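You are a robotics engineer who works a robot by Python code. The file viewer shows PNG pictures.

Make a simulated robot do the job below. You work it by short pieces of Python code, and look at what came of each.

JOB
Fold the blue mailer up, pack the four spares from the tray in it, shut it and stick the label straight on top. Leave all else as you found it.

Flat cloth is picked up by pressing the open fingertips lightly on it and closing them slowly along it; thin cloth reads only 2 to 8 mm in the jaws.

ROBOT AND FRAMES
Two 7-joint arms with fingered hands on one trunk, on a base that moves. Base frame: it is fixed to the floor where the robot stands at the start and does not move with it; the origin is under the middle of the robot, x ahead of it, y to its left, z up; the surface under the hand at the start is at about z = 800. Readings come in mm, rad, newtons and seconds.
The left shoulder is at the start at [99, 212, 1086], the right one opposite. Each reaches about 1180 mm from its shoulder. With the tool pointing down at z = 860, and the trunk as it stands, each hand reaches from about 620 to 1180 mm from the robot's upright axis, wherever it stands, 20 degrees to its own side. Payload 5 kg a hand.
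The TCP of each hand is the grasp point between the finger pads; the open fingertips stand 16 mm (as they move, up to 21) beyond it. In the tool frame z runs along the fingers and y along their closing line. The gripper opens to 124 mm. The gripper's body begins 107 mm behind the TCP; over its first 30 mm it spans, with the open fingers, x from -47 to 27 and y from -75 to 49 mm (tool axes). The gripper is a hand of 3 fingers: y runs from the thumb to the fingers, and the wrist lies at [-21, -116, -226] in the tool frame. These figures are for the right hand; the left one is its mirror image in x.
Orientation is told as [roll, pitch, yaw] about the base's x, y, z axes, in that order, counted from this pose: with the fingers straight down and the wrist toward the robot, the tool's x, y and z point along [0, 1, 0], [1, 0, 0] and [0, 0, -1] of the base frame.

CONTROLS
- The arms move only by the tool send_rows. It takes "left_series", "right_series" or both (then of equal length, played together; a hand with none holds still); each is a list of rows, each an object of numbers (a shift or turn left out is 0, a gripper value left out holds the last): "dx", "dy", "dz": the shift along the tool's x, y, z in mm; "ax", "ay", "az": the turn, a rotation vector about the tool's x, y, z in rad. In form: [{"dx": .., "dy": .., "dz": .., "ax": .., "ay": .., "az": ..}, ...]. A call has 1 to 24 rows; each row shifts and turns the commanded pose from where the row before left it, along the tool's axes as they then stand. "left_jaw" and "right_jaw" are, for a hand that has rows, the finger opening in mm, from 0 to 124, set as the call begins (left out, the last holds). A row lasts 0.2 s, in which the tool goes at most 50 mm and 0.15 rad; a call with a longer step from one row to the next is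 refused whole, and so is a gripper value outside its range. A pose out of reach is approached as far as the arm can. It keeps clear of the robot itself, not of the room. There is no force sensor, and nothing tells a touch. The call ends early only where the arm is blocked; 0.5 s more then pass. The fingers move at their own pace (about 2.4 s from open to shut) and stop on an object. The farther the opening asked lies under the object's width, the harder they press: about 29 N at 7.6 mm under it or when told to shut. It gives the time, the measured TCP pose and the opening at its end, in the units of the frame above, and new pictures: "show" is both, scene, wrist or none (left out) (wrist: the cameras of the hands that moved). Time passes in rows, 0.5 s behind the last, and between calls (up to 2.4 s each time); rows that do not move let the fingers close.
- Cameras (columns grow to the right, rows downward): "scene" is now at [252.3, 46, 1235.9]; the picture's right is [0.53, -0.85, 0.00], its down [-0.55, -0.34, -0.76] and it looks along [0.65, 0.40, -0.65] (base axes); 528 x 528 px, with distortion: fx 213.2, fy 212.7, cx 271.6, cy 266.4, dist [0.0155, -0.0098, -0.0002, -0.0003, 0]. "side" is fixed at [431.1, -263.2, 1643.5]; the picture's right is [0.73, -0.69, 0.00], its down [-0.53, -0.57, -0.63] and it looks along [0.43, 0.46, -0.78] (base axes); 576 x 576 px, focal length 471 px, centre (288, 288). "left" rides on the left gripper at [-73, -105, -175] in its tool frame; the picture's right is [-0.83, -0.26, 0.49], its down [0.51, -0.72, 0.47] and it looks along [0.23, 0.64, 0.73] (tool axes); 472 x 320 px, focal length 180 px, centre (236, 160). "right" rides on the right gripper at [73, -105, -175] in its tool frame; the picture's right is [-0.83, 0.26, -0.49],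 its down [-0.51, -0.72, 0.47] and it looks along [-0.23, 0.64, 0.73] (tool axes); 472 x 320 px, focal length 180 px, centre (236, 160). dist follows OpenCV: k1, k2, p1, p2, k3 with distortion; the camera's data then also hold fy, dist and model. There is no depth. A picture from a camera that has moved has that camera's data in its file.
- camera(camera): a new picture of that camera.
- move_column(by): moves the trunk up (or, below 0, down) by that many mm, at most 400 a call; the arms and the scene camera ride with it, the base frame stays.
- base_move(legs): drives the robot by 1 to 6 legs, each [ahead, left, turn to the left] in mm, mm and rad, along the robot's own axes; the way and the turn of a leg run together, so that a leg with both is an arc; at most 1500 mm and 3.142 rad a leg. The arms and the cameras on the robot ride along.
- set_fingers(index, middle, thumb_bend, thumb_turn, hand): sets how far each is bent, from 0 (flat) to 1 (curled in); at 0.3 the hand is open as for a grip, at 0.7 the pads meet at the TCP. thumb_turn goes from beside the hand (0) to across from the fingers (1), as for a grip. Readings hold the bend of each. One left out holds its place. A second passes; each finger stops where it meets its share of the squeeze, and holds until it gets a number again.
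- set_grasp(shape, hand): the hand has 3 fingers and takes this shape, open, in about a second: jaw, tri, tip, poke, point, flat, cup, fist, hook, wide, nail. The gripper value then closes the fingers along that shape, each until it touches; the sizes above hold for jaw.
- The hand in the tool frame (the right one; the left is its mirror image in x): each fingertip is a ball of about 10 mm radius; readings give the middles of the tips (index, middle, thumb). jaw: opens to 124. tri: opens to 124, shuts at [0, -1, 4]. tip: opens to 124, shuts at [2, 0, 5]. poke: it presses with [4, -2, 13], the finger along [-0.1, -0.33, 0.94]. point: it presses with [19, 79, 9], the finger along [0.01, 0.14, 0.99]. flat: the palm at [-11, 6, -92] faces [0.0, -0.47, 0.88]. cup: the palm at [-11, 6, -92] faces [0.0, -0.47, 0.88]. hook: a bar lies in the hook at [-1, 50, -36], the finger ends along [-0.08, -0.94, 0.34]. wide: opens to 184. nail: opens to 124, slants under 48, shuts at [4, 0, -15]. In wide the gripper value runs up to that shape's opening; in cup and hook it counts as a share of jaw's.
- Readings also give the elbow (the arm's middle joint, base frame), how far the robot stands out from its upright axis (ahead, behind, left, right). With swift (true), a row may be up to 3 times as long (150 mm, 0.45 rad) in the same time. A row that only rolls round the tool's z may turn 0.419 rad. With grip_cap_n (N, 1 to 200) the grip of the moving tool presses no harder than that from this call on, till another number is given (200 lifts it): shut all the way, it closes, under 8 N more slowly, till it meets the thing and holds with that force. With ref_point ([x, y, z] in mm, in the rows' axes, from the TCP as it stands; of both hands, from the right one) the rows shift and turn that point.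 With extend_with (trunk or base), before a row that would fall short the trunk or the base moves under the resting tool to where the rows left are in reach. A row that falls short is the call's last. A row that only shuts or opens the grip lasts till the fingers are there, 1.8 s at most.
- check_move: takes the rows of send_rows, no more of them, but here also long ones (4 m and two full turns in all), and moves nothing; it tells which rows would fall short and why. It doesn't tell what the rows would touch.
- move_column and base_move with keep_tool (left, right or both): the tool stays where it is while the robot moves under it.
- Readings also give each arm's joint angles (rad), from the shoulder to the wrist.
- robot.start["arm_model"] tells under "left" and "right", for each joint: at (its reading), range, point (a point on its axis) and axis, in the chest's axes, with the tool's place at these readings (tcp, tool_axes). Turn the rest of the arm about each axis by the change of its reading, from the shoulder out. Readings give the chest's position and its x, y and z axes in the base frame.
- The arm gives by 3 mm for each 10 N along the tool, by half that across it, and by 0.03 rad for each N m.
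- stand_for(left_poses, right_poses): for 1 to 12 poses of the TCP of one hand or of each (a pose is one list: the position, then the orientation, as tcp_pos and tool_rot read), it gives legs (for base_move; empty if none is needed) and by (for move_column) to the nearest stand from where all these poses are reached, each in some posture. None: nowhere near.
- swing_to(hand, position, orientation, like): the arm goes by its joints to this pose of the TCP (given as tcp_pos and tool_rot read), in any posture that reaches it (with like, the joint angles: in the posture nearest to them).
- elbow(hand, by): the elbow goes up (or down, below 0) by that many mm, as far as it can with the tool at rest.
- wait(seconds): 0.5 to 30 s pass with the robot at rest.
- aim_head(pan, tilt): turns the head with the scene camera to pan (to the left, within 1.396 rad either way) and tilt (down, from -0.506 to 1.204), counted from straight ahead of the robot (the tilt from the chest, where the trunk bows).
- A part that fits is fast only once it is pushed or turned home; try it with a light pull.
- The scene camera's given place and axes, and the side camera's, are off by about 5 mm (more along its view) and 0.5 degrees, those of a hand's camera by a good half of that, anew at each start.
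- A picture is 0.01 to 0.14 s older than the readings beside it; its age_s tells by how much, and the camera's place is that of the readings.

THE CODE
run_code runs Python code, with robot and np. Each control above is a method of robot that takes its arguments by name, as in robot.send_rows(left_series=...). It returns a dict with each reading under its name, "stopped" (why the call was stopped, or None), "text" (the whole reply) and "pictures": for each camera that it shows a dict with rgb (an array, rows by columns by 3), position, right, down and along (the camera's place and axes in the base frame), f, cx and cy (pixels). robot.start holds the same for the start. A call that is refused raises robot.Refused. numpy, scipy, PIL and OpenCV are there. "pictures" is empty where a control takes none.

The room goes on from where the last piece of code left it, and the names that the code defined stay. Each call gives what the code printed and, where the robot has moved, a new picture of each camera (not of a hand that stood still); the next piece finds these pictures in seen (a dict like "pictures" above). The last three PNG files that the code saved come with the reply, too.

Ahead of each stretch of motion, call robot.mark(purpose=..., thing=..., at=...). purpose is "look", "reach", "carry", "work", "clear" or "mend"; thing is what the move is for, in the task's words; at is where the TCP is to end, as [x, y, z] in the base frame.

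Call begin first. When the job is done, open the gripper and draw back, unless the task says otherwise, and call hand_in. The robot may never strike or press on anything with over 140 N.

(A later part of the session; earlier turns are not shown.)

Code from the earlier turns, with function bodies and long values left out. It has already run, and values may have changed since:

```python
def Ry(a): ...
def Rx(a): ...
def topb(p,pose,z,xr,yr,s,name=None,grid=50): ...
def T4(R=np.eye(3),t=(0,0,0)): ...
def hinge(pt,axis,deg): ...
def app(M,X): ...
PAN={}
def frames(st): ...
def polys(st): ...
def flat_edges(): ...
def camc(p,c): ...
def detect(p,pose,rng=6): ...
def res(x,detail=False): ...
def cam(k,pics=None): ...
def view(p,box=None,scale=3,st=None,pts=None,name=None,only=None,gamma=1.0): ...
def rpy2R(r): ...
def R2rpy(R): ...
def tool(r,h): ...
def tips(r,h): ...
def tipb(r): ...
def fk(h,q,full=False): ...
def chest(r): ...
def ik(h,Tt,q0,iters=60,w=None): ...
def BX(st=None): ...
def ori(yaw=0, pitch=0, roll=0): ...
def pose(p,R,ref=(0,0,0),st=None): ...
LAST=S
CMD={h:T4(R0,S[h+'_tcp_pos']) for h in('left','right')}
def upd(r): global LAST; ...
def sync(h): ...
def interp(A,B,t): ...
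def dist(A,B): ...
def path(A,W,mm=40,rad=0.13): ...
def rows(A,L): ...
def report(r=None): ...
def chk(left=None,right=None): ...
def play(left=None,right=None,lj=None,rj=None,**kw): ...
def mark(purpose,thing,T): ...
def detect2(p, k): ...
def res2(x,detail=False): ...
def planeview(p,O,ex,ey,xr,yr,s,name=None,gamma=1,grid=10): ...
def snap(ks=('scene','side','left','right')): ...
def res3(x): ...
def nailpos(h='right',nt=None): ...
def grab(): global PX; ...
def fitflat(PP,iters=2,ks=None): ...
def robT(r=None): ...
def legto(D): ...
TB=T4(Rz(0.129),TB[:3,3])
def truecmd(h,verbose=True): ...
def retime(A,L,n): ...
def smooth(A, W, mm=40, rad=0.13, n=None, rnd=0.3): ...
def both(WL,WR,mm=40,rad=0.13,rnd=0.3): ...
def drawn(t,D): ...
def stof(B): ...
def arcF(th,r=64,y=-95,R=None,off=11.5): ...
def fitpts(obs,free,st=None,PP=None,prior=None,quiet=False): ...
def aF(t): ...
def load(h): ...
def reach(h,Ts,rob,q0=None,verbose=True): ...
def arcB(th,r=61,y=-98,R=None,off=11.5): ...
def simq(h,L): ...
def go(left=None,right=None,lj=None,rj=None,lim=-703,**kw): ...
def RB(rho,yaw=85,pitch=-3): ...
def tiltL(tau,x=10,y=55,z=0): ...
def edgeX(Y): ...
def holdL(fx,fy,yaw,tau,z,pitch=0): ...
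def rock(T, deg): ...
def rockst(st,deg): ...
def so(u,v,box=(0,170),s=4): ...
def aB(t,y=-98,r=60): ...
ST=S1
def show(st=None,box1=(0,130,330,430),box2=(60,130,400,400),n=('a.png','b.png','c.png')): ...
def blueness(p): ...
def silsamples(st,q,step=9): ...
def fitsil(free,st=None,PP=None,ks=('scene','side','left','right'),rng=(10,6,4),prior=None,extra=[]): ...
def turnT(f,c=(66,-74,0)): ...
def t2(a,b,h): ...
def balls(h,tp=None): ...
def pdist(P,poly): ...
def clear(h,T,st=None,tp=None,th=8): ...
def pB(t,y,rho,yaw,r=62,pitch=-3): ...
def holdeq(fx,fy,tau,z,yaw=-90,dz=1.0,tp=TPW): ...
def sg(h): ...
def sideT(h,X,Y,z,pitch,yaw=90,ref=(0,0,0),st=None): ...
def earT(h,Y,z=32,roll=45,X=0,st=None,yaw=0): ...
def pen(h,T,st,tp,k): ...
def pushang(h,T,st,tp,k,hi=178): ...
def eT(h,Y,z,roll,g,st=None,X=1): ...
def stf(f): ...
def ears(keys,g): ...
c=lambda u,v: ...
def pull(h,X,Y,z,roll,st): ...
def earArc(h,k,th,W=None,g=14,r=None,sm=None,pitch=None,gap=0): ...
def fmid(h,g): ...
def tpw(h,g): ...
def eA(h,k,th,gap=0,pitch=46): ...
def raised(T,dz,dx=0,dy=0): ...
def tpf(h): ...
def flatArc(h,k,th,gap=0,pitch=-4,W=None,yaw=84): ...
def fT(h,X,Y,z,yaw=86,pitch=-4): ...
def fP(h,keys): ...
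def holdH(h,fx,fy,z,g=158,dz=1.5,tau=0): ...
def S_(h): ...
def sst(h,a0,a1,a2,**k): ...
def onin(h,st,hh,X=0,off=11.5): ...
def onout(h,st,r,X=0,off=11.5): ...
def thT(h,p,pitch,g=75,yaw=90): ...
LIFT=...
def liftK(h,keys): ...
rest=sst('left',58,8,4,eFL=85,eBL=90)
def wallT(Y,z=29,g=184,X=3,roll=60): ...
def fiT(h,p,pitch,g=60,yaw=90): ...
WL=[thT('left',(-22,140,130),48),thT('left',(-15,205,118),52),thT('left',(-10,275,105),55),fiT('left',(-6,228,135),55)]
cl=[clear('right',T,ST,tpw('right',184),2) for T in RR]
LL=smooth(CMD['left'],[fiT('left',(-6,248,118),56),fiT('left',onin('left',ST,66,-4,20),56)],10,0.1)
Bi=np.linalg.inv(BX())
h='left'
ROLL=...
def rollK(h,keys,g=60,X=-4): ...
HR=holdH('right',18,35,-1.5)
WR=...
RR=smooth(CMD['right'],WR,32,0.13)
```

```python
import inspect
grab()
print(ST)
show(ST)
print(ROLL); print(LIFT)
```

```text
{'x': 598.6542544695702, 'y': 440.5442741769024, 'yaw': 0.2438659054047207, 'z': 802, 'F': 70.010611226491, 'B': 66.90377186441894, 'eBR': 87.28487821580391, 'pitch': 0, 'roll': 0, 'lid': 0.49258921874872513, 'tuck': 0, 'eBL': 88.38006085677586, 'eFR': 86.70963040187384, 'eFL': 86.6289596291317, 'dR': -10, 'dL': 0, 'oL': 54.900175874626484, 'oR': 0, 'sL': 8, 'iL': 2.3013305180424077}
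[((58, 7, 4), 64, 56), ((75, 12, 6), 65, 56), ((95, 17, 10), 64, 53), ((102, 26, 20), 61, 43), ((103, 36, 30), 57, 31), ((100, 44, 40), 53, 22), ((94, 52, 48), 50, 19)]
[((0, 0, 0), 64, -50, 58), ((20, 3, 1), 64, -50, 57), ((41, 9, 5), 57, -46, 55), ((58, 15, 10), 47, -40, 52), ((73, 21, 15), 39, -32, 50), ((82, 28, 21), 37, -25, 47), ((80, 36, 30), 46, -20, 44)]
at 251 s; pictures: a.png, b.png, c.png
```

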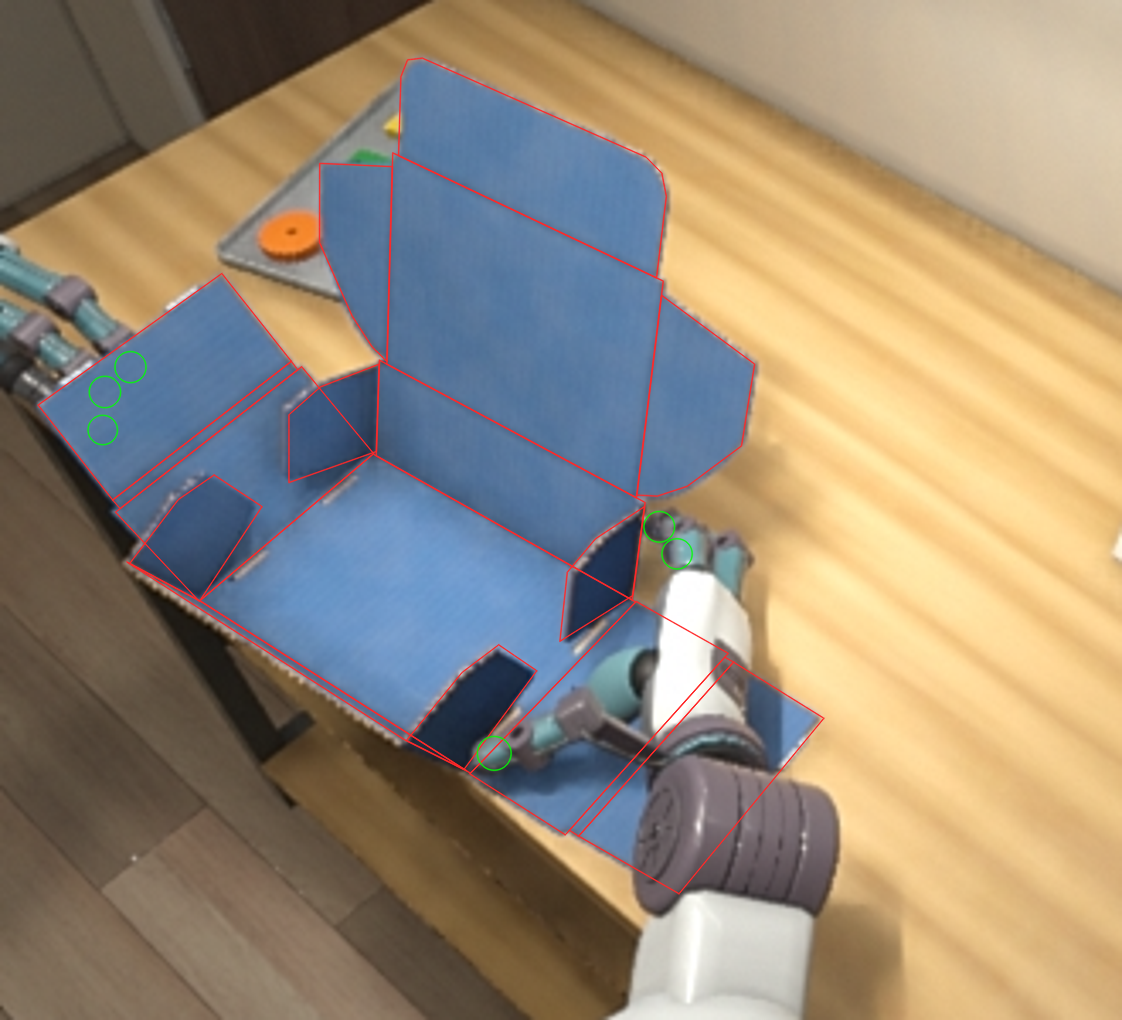

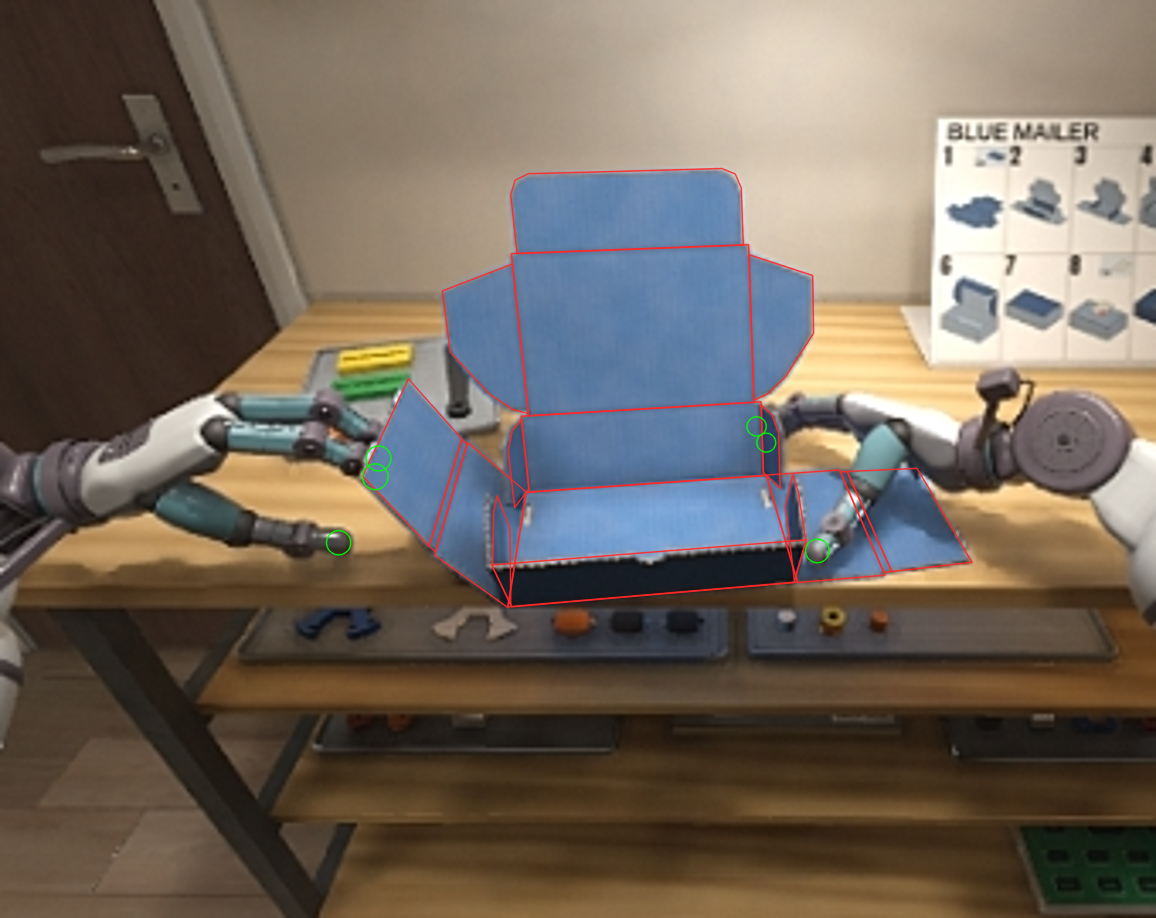

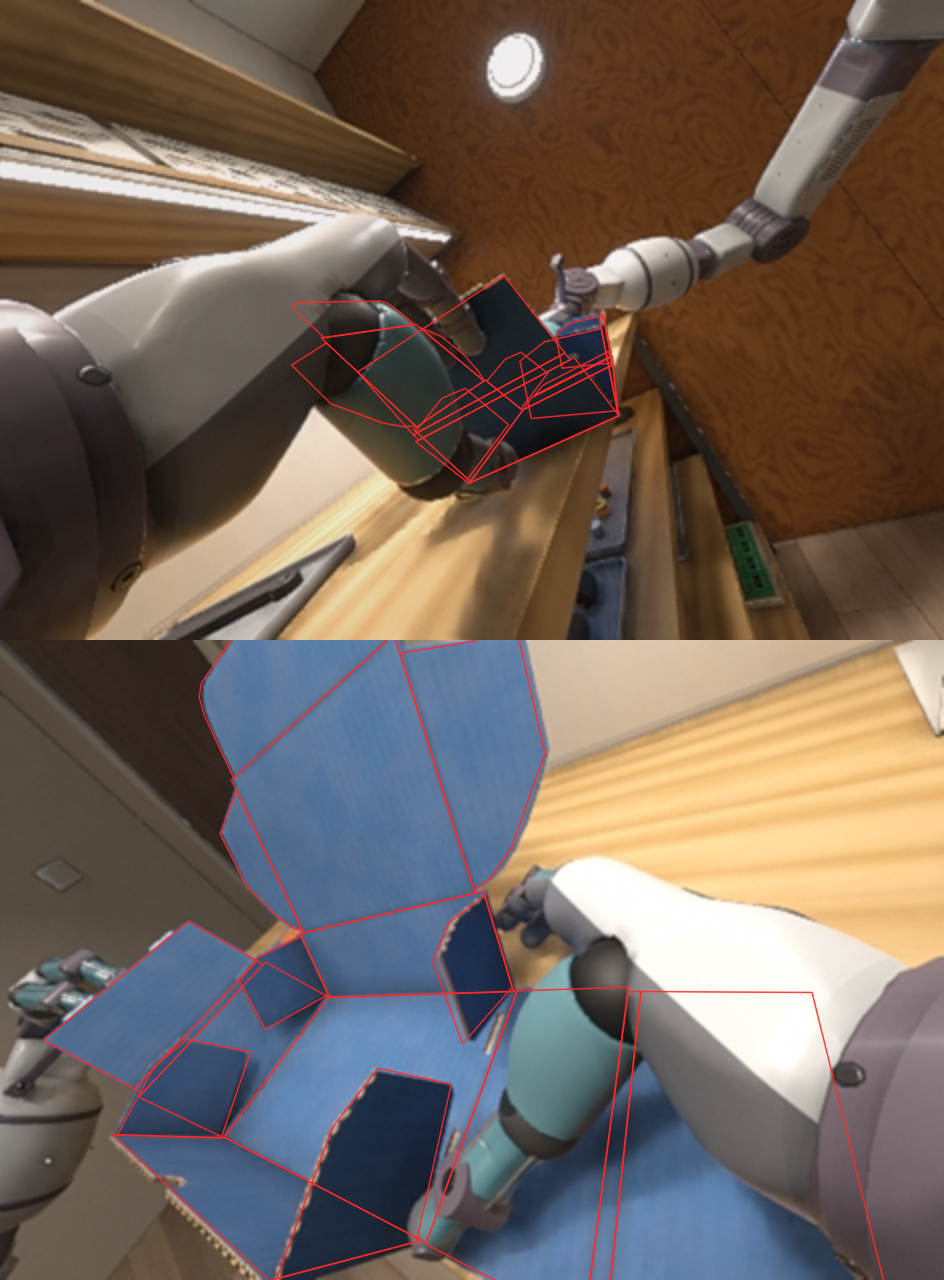

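```python
Bi=np.linalg.inv(BX())
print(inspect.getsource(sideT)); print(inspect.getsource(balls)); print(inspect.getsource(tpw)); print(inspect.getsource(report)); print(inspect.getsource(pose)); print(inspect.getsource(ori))
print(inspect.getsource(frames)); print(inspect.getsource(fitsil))
for k in PAN: print(k,PAN[k][:3],np.round(PAN[k][3],1).tolist())
for fx in (10,14,18):
    HR=holdH('right',fx,35,-1.5)
    print(fx,np.round(app(Bi@HR,tpw('right',158))).tolist(),clear('right',raised(HR,13),tp=tpw('right',158),th=12))
for T in RR: print(np.round(app(Bi@T,tpw('right',158))).tolist(),clear('right',T,tp=tpw('right',158),th=10))
```

```text
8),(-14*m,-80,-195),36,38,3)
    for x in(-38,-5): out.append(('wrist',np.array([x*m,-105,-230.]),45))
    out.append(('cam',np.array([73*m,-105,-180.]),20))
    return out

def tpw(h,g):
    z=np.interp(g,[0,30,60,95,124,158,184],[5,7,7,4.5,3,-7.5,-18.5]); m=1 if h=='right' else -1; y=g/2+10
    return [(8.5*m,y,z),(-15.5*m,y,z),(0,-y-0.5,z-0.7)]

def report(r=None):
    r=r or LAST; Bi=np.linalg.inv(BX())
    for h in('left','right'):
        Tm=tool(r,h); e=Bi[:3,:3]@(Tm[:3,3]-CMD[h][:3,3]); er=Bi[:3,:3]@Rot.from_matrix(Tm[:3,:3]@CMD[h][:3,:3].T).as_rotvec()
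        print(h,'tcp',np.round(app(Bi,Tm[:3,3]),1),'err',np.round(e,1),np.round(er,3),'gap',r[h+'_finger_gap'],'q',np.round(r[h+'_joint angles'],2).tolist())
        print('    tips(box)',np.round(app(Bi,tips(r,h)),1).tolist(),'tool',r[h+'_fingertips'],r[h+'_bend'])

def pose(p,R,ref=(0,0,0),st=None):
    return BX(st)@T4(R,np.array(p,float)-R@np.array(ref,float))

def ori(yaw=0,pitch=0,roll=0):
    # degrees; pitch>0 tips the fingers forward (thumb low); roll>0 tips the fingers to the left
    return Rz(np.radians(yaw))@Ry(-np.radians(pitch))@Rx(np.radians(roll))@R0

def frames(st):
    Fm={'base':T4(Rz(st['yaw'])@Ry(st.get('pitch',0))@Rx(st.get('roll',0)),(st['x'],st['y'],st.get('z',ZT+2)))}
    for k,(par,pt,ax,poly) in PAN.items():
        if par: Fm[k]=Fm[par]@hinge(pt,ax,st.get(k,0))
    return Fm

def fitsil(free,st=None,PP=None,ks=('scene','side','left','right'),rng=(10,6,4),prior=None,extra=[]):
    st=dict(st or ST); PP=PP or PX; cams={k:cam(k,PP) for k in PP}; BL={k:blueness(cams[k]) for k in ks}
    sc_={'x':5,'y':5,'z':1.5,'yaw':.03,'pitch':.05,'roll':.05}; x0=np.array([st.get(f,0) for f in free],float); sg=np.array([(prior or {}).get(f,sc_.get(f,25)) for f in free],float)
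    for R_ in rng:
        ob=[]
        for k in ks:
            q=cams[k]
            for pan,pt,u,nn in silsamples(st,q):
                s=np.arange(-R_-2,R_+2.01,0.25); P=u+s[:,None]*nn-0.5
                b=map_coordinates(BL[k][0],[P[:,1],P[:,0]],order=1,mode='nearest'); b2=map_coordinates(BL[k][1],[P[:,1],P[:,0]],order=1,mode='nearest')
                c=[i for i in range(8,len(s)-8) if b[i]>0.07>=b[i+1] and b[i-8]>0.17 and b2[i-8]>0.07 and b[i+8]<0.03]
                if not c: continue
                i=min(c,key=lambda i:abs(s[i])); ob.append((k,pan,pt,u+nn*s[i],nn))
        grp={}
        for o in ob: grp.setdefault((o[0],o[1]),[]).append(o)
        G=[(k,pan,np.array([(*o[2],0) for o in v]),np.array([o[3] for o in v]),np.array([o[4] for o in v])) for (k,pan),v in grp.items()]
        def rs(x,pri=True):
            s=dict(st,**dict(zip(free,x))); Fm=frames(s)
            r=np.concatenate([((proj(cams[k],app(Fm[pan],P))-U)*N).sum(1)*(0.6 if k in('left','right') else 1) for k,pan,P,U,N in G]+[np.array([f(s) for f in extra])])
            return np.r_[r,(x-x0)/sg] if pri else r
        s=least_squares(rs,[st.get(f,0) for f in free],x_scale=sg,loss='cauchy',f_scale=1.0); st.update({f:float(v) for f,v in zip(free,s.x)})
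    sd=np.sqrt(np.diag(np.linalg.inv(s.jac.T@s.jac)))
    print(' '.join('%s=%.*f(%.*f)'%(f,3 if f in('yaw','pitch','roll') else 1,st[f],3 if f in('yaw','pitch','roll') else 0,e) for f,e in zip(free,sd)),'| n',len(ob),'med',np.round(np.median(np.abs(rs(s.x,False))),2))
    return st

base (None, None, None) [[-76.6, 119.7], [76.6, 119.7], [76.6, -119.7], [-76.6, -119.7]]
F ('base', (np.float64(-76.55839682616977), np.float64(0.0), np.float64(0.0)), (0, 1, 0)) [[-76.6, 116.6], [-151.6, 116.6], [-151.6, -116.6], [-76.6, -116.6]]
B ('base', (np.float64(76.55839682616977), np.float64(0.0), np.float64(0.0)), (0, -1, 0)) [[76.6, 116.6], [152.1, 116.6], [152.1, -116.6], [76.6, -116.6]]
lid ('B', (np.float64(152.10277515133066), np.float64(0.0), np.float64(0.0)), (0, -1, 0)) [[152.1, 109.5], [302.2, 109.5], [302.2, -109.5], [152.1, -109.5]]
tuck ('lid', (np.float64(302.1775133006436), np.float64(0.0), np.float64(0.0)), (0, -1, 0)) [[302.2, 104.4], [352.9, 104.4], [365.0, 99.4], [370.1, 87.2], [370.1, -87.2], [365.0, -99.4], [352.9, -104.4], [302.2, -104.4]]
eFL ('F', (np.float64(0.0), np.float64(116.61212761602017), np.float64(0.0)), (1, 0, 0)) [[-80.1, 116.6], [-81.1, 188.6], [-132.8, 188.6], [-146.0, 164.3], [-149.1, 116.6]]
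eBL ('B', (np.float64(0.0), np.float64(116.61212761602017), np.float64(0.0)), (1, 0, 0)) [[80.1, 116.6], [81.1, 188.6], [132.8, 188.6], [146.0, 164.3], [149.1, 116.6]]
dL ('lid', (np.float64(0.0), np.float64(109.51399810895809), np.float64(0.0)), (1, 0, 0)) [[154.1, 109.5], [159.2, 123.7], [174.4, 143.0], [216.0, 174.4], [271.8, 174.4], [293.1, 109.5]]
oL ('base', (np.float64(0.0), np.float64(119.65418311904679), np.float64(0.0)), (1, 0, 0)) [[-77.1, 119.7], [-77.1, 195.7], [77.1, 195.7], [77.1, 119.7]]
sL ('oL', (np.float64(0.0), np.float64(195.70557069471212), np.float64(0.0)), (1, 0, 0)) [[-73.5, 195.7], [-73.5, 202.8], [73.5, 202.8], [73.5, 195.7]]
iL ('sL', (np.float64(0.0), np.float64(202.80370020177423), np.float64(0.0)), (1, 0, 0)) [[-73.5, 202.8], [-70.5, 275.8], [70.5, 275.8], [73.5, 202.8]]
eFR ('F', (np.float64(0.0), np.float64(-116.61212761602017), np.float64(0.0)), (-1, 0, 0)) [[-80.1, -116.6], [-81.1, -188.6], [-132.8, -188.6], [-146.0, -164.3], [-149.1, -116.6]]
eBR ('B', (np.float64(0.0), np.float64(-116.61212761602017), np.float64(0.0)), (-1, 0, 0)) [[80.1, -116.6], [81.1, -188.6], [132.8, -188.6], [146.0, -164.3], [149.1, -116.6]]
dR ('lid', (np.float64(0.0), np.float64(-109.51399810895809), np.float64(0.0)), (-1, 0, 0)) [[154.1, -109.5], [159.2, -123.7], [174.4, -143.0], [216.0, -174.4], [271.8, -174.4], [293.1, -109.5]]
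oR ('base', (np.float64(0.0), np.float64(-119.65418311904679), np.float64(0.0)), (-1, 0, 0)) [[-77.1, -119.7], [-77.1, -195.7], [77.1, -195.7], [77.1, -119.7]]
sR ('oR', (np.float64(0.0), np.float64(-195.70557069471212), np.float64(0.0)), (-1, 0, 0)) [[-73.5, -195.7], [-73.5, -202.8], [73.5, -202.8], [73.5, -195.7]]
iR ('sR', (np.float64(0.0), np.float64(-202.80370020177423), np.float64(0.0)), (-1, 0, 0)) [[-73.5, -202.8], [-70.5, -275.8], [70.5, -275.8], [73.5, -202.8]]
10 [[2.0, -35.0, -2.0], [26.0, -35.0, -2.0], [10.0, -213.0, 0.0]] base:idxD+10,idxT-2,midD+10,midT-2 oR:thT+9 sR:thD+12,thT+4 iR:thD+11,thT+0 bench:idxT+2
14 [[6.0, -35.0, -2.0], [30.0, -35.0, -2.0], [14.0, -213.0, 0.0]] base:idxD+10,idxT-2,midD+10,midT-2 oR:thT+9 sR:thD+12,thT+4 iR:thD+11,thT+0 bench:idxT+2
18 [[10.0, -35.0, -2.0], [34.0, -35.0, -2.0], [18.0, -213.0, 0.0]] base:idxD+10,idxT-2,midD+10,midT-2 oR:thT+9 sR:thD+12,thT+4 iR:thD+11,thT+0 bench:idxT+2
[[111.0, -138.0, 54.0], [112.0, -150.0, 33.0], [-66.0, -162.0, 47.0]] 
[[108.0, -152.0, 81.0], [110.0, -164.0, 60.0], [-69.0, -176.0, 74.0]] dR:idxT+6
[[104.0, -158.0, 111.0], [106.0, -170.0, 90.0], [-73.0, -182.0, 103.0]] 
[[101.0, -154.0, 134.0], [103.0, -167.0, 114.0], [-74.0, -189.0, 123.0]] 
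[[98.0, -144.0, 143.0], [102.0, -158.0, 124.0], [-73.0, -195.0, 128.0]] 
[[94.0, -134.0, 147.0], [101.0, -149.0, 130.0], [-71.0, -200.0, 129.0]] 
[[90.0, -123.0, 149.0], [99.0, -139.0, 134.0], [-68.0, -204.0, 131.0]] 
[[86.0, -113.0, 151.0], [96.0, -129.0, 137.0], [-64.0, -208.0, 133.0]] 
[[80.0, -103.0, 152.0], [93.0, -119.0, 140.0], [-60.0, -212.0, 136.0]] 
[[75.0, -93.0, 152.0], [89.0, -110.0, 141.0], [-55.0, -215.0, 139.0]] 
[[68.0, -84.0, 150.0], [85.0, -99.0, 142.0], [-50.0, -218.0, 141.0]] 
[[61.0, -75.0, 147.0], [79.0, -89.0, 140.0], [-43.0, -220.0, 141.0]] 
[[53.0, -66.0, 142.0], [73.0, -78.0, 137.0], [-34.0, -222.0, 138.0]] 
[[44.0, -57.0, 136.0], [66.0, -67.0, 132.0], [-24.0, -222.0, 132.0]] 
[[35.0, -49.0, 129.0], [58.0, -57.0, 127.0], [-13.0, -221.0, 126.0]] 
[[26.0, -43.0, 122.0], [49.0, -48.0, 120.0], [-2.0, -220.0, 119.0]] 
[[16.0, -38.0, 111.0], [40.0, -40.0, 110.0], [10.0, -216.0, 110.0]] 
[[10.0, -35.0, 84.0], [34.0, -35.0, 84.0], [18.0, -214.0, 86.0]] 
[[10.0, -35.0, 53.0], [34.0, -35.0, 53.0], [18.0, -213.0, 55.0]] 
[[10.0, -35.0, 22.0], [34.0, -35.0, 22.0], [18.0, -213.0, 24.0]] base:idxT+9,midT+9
at 251 s; pictures: none, as the robot has not moved
```

```python
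HR=holdH('right',18,35,-1.5)
mark('reach','blue mailer floor (hold it down)',HR)
r=go(None,RR,None,158)
print(np.round(app(Bi,tips(LAST,'right')),1))
r=go(None,smooth(RR[-1],[HR],7,0.05))
report(); grab(); ST=fitsil(['x','y','yaw','F','B','oL','iL']); Bi=np.linalg.inv(BX()); show(ST)
```

```text
right elbow y min/end -530 -413
right elbow now [-216. -414.  132.]
[[  11.1  -36.2   22.8]
 [  34.3  -34.7   21.8]
 [  19.  -214.6   24.1]]
right elbow y min/end -412 -412
right elbow now [-220. -414.  120.]
left tcp [-24.6 233.6  78.1] err [-1.5 -2.1  1.2] [ 0.002 -0.001 -0.003] gap 59.5 q [1.04, 0.66, 0.03, 1.58, 2.19, -1.36, -1.14]
    tips(box) [[-29.9, 207.0, 107.4], [-7.0, 209.9, 108.9], [-27.1, 253.3, 42.2]] tool [[-8.0, 38.8, 5.0], [15.1, 39.7, 3.7], [-0.5, -40.9, 3.7]] [0.51, 0.51, 0.51, 1.0]
right tcp [  17.9 -124.2    3.4] err [-0.1 -0.2 11.9] [ 0.018 -0.014  0.   ] gap 158.4 q [1.77, 0.53, -0.97, 1.41, 1.66, -1.46, -0.95]
    tips(box) [[10.1, -36.5, 11.8], [32.4, -34.7, 11.9], [17.8, -214.9, 10.0]] tool [[7.6, 87.8, -7.4], [-14.7, 89.6, -7.1], [0.0, -90.6, -7.8]] [0.23, 0.22, 0.0, 1.0]
x=598.3(0) y=439.9(0) yaw=0.245(0.002) F=70.3(0) B=66.9(0) oL=54.5(1) iL=2.0(2) | n 565 med 0.49
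at 257 s; pictures: scene, right, side, a.png, b.png, c.png
```

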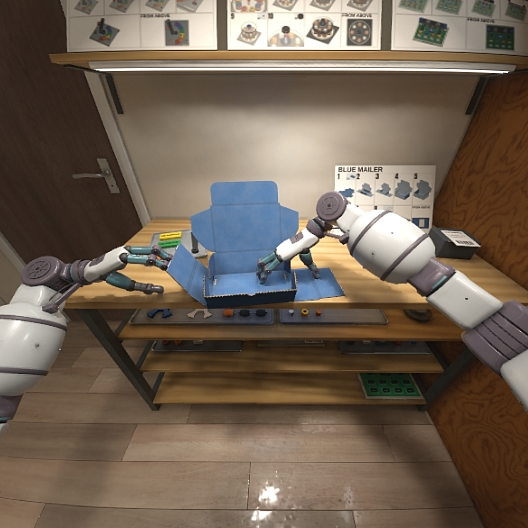

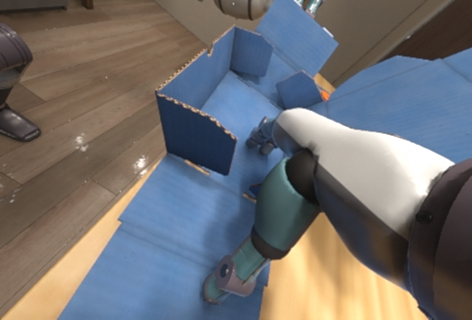

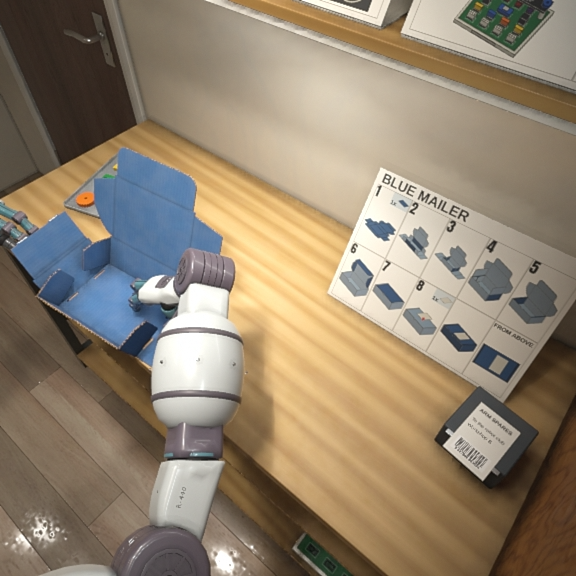

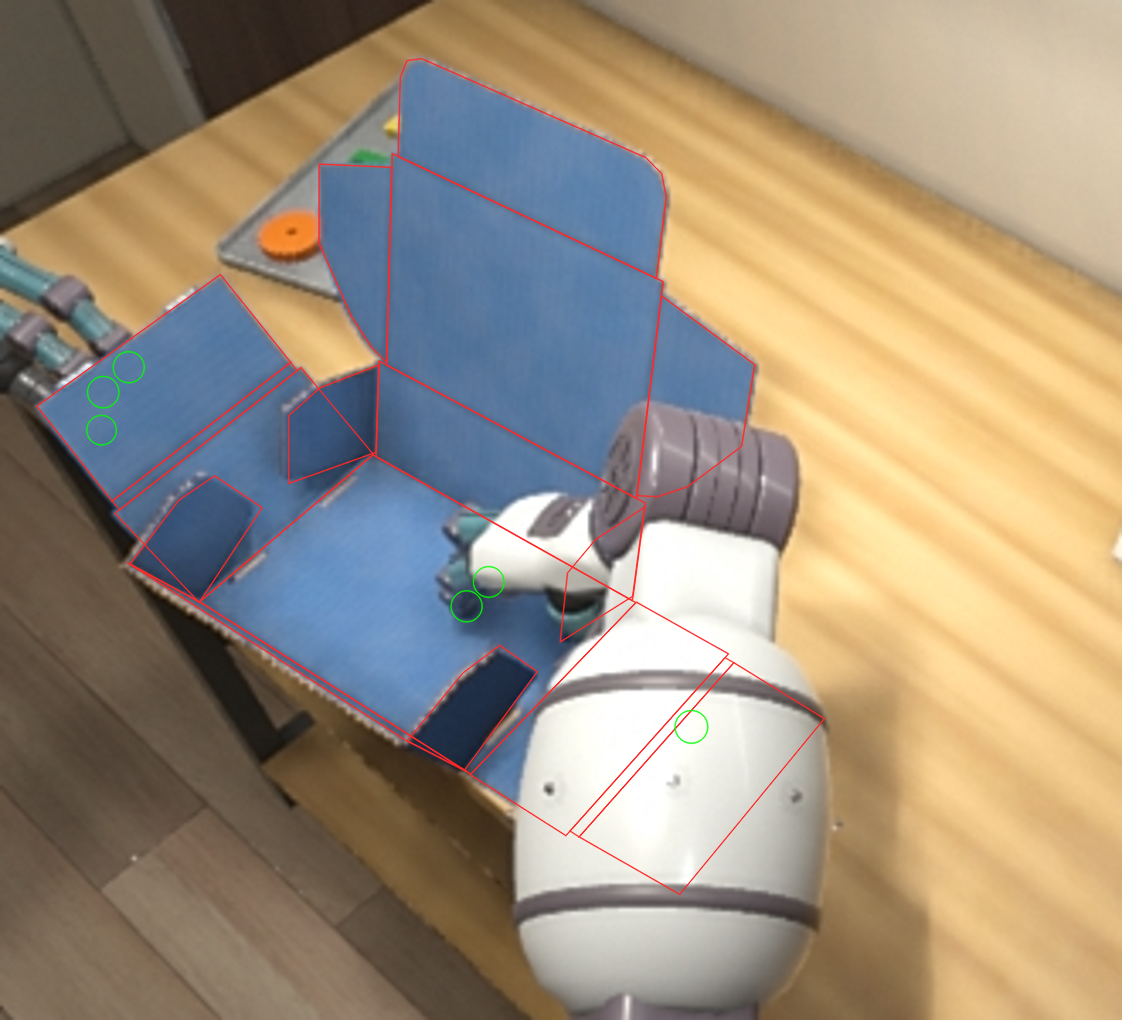

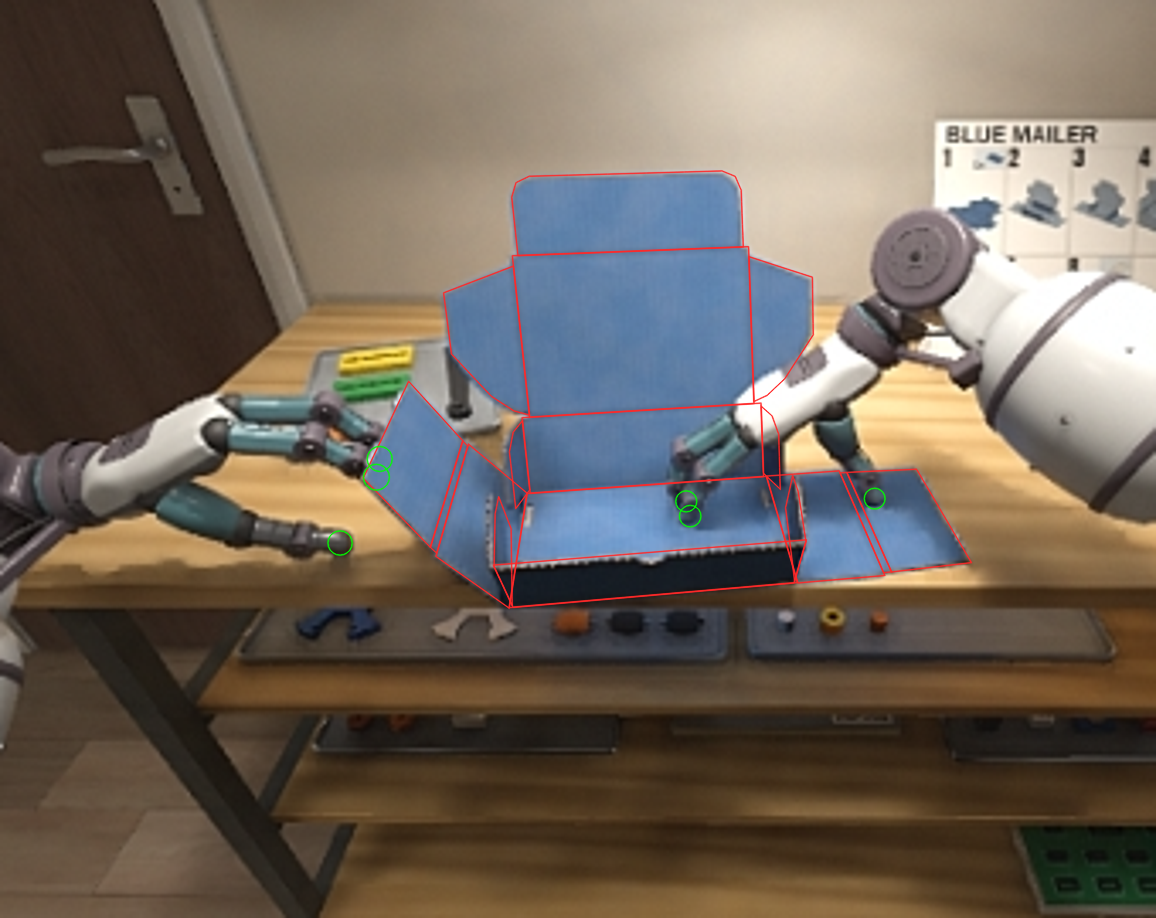

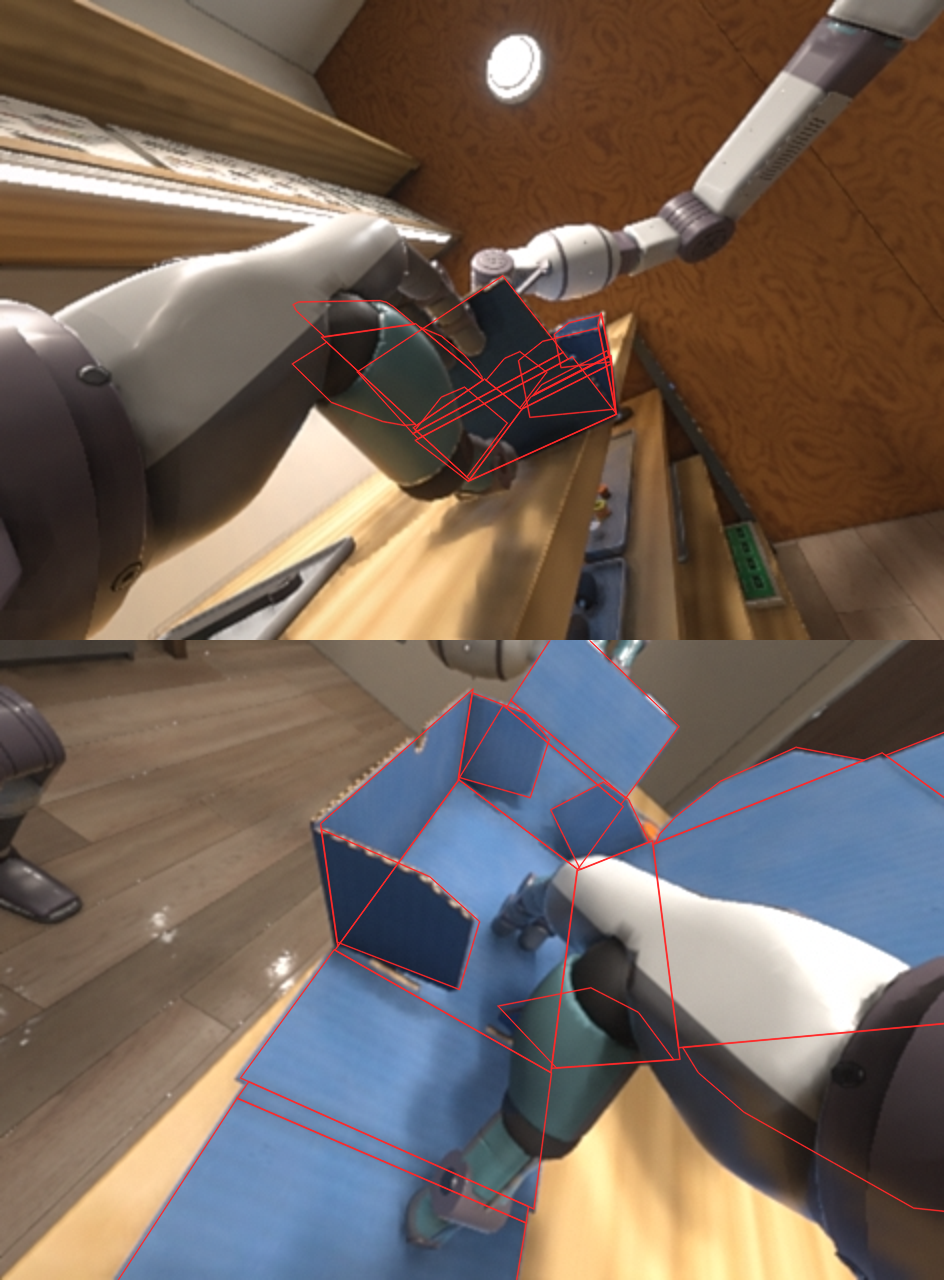

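```python
K=rollK('left',ROLL)
for (a,hh,p),T in zip(ROLL,K):
    print(a,p,np.round(app(Bi@T,tpw('left',60))).tolist(),'|',clear('left',T,sst('left',*a),tpw('left',60)))
print(np.round(app(Bi@CMD['left'],tpw('left',60))))
```

```text
(58, 7, 4) 56 [[-16.0, 197.0, 129.0], [8.0, 197.0, 129.0], [-8.0, 242.0, 62.0]] | iL:idxD+2,idxT+0,midD+2,midT+0
(75, 12, 6) 56 [[-16.0, 148.0, 148.0], [8.0, 148.0, 148.0], [-8.0, 193.0, 82.0]] | iL:idxD+6,idxT+0,midD+6,midT+0
(95, 17, 10) 53 [[-16.0, 86.0, 145.0], [8.0, 86.0, 145.0], [-8.0, 135.0, 81.0]] | iL:idxT+0,midT+0
(102, 26, 20) 43 [[-16.0, 54.0, 124.0], [8.0, 54.0, 124.0], [-8.0, 113.0, 70.0]] | eFL:thD+6,thT+6 oL:thD+7,thT-4 sL:thD+7,thT+0 iL:idxT+0,midT+0,thT+7
(103, 36, 30) 31 [[-16.0, 43.0, 103.0], [8.0, 43.0, 103.0], [-8.0, 113.0, 62.0]] | eFL:thD+4,thT+4 oL:thD+5,thT-5 sL:thD+7,thT+6 iL:idxT+0,midT+0
(100, 44, 40) 22 [[-16.0, 47.0, 89.0], [8.0, 47.0, 89.0], [-8.0, 122.0, 59.0]] | eFL:thD+6,thT+1 oL:thT+1 iL:idxT+0,midT+0
(94, 52, 48) 19 [[-16.0, 57.0, 81.0], [8.0, 57.0, 81.0], [-8.0, 134.0, 55.0]] | eFL:thT+5 oL:thT+6 iL:idxT+0,midT+0
[[-28. 207. 106.]
 [ -4. 210. 106.]
 [-24. 254.  40.]]
at 257 s; pictures: none, as the robot has not moved
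```

```python
mark('work','blue mailer left side wall (roll it over)',K[3])
W3=rollK('left',[((101,22,15),63,49)])[0]
print(clear('left',W3,sst('left',101,22,15),tpw('left',60)))
L=smooth(CMD['left'],[K[1],K[2],W3],16,0.08); print(len(L))
r=go(L)
report(); grab(); S0=dict(ST); ST=fitsil(['x','y','yaw','F','B','oL','sL','iL','eFL','eBL'],sst('left',101,22,15)); Bi=np.linalg.inv(BX()); show(ST)
```

```text
eFL:thD+8,thT+6 oL:thT-2 sL:thT-1 iL:idxT+0,midT+0,thT+6
10
left tcp [ -9.8  93.9 112.5] err [-2.3  0.2  4.8] [ 0.004 -0.003  0.001] gap 61.3 q [1.25, 0.58, -0.22, 1.62, 2.03, -1.3, -1.0]
    tips(box) [[-18.8, 62.7, 140.5], [5.2, 64.9, 140.0], [-10.2, 118.0, 79.3]] tool [[-8.9, 41.6, 5.0], [15.1, 39.7, 3.7], [-0.5, -40.9, 3.7]] [0.5, 0.51, 0.5, 1.0]
right tcp [  17.8 -123.4    3.9] err [-0.6  0.1 12.4] [ 0.023 -0.014  0.007] gap 157.4 q [1.76, 0.53, -0.96, 1.4, 1.67, -1.46, -0.96]
    tips(box) [[9.5, -35.8, 12.8], [33.4, -33.5, 13.1], [18.2, -214.2, 10.1]] tool [[7.6, 87.8, -7.4], [-16.3, 90.0, -7.4], [0.0, -90.6, -7.8]] [0.23, 0.22, 0.0, 1.0]
x=598.4(0) y=440.4(0) yaw=0.247(0.002) F=68.1(0) B=64.7(0) oL=104.2(0) sL=32.9(6) iL=-3.0(6) eFL=139.2(5) eBL=99.7(1) | n 605 med 0.5
at 259 s; pictures: scene, left, side, a.png, b.png, c.png
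```

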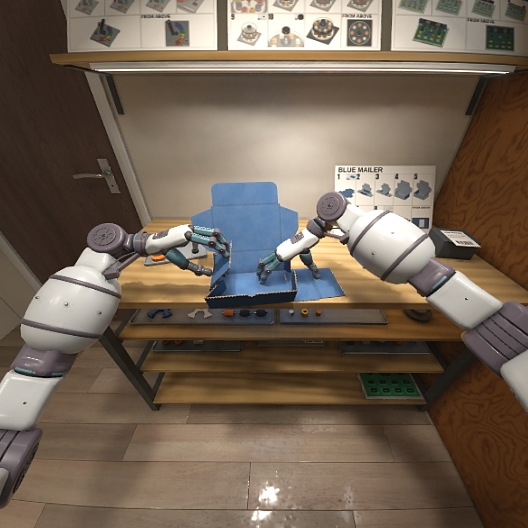

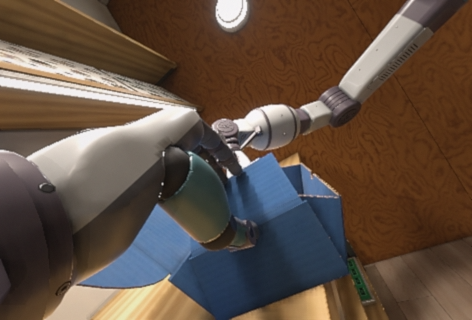

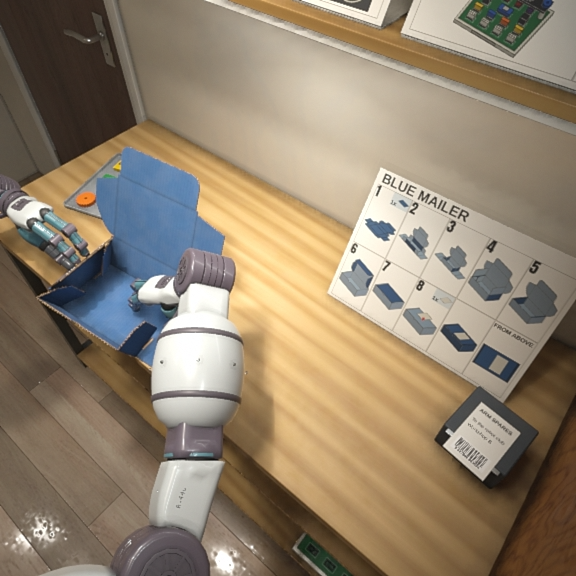

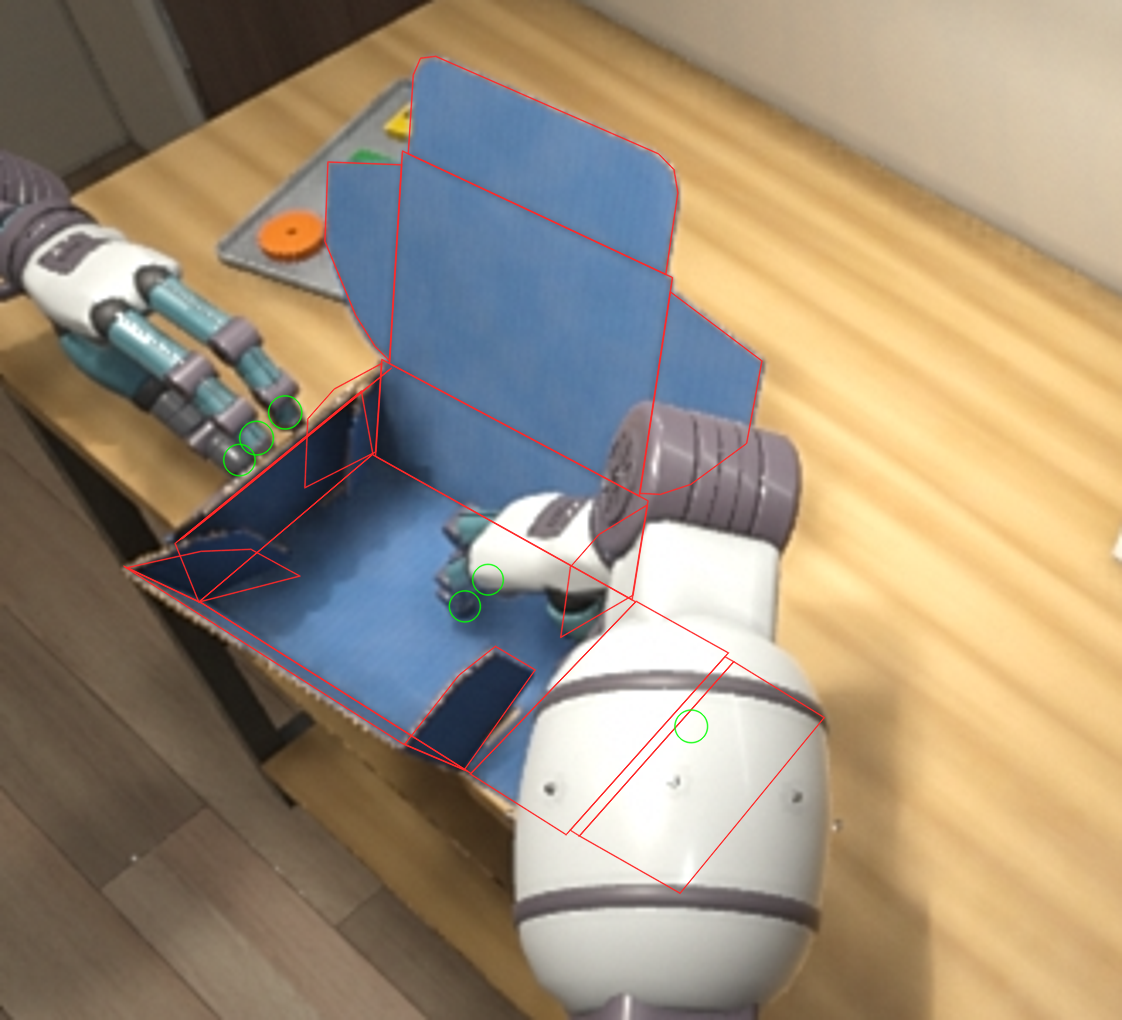

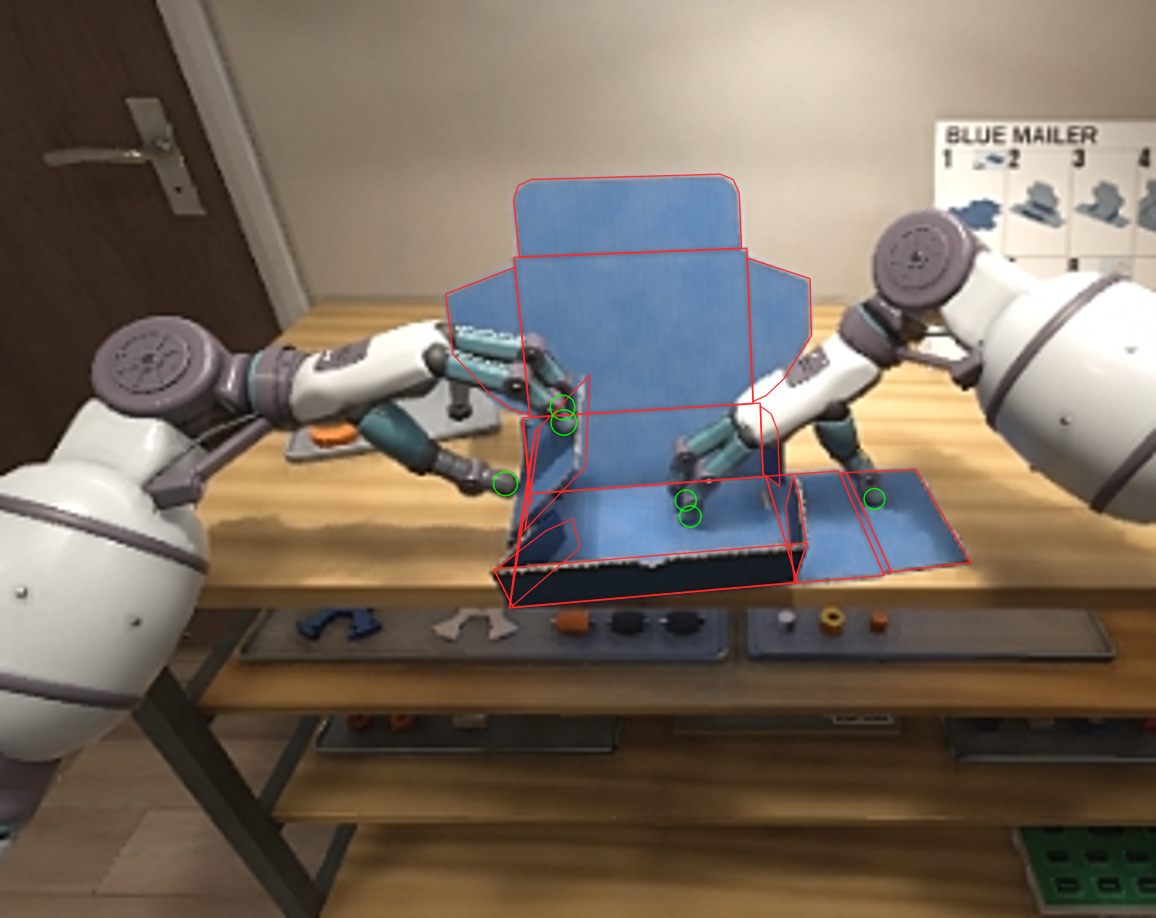

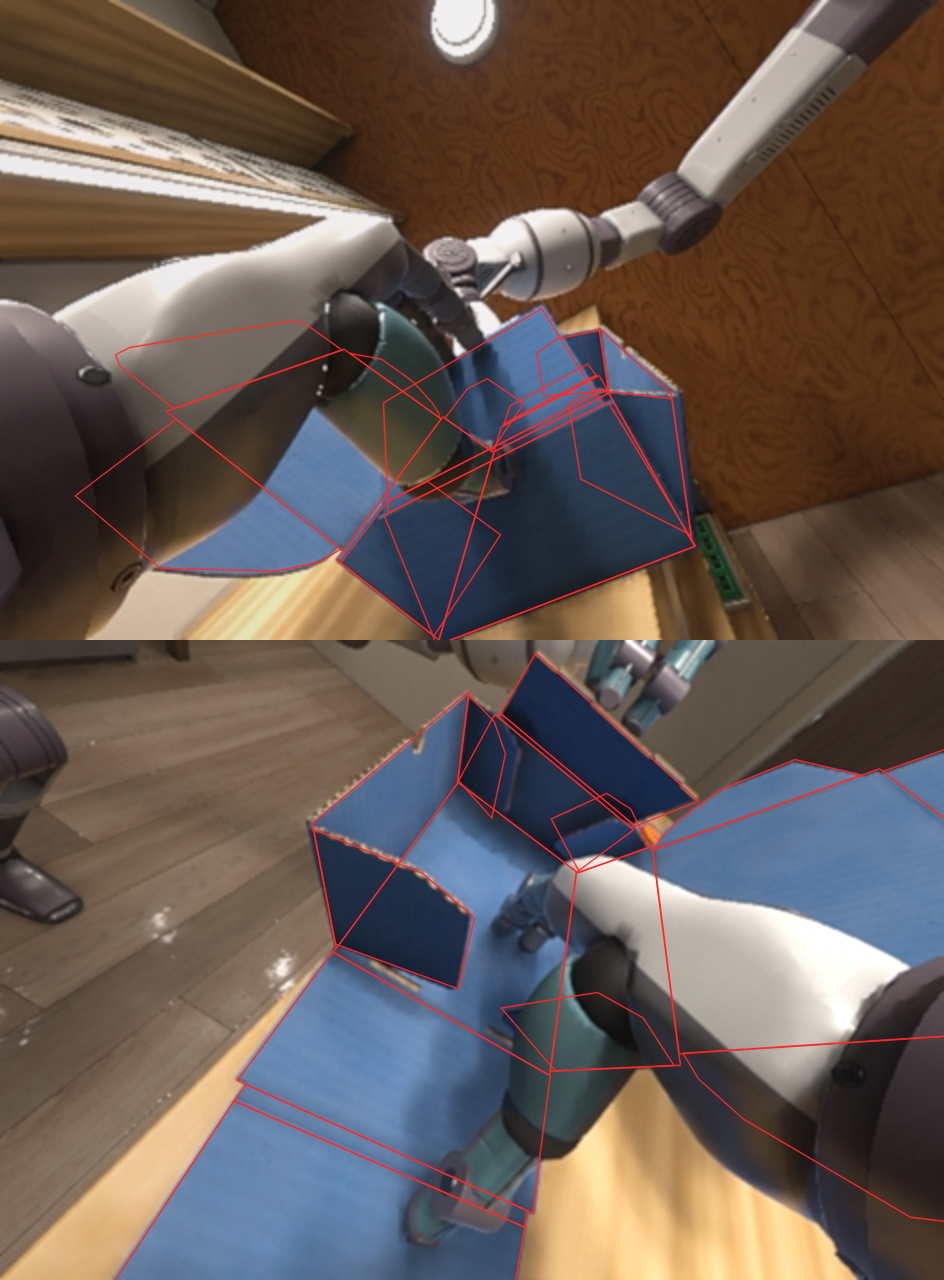

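```python
ST.update(sL=15,iL=12,eFL=128,eBL=125)
K=[fiT('left',(-4,55,123),39,76),fiT('left',(-4,50,101),28,76)]
for T,a in zip(K,[(100,28,22),(94,42,35)]): print(np.round(app(Bi@T,tpw('left',76))).tolist(),clear('left',T,sst('left',*a),tpw('left',76)))
L=smooth(CMD['left'],K,10,0.06); print(len(L))
mark('work','blue mailer left inner wall (roll it over)',K[-1])
r=go(L,None,76)
report(); grab(); ST=fitsil(['x','y','yaw','F','B','oL','sL','iL'],sst('left',98,38,32)); Bi=np.linalg.inv(BX()); show(ST)
```

```text
[[-16.0, 55.0, 123.0], [8.0, 55.0, 123.0], [-8.0, 130.0, 63.0]] iL:idxT+0,midT+0
[[-16.0, 50.0, 101.0], [8.0, 50.0, 101.0], [-8.0, 136.0, 56.0]] iL:idxT-3,midT-3
7
left tcp [-9.4 94.3 89. ] err [-1.9 -0.9  5.4] [-0.008 -0.004  0.002] gap 79.5 q [1.39, 0.67, -0.4, 1.66, 1.82, -1.37, -0.85]
    tips(box) [[-17.2, 50.6, 107.0], [6.3, 48.5, 108.3], [-9.9, 134.7, 61.4]] tool [[-7.9, 47.0, 5.0], [15.6, 49.4, 4.9], [-0.6, -48.7, 5.0]] [0.45, 0.45, 0.44, 0.99]
right tcp [  18.4 -123.8    4.6] err [ 0.5  0.2 13.1] [ 0.026 -0.015  0.002] gap 156.4 q [1.76, 0.54, -0.96, 1.41, 1.67, -1.46, -0.96]
    tips(box) [[10.7, -36.2, 13.7], [33.7, -33.2, 12.7], [18.4, -213.5, 10.9]] tool [[7.6, 87.8, -7.4], [-15.4, 90.8, -6.0], [-0.2, -89.5, -8.2]] [0.23, 0.22, 0.0, 1.0]
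x=598.7(0) y=439.7(0) yaw=0.247(0.002) F=67.4(0) B=65.0(0) oL=101.0(0) sL=75.2(5) iL=-9.8(6) | n 579 med 0.5
at 261 s; pictures: scene, left, side, a.png, b.png, c.png
```

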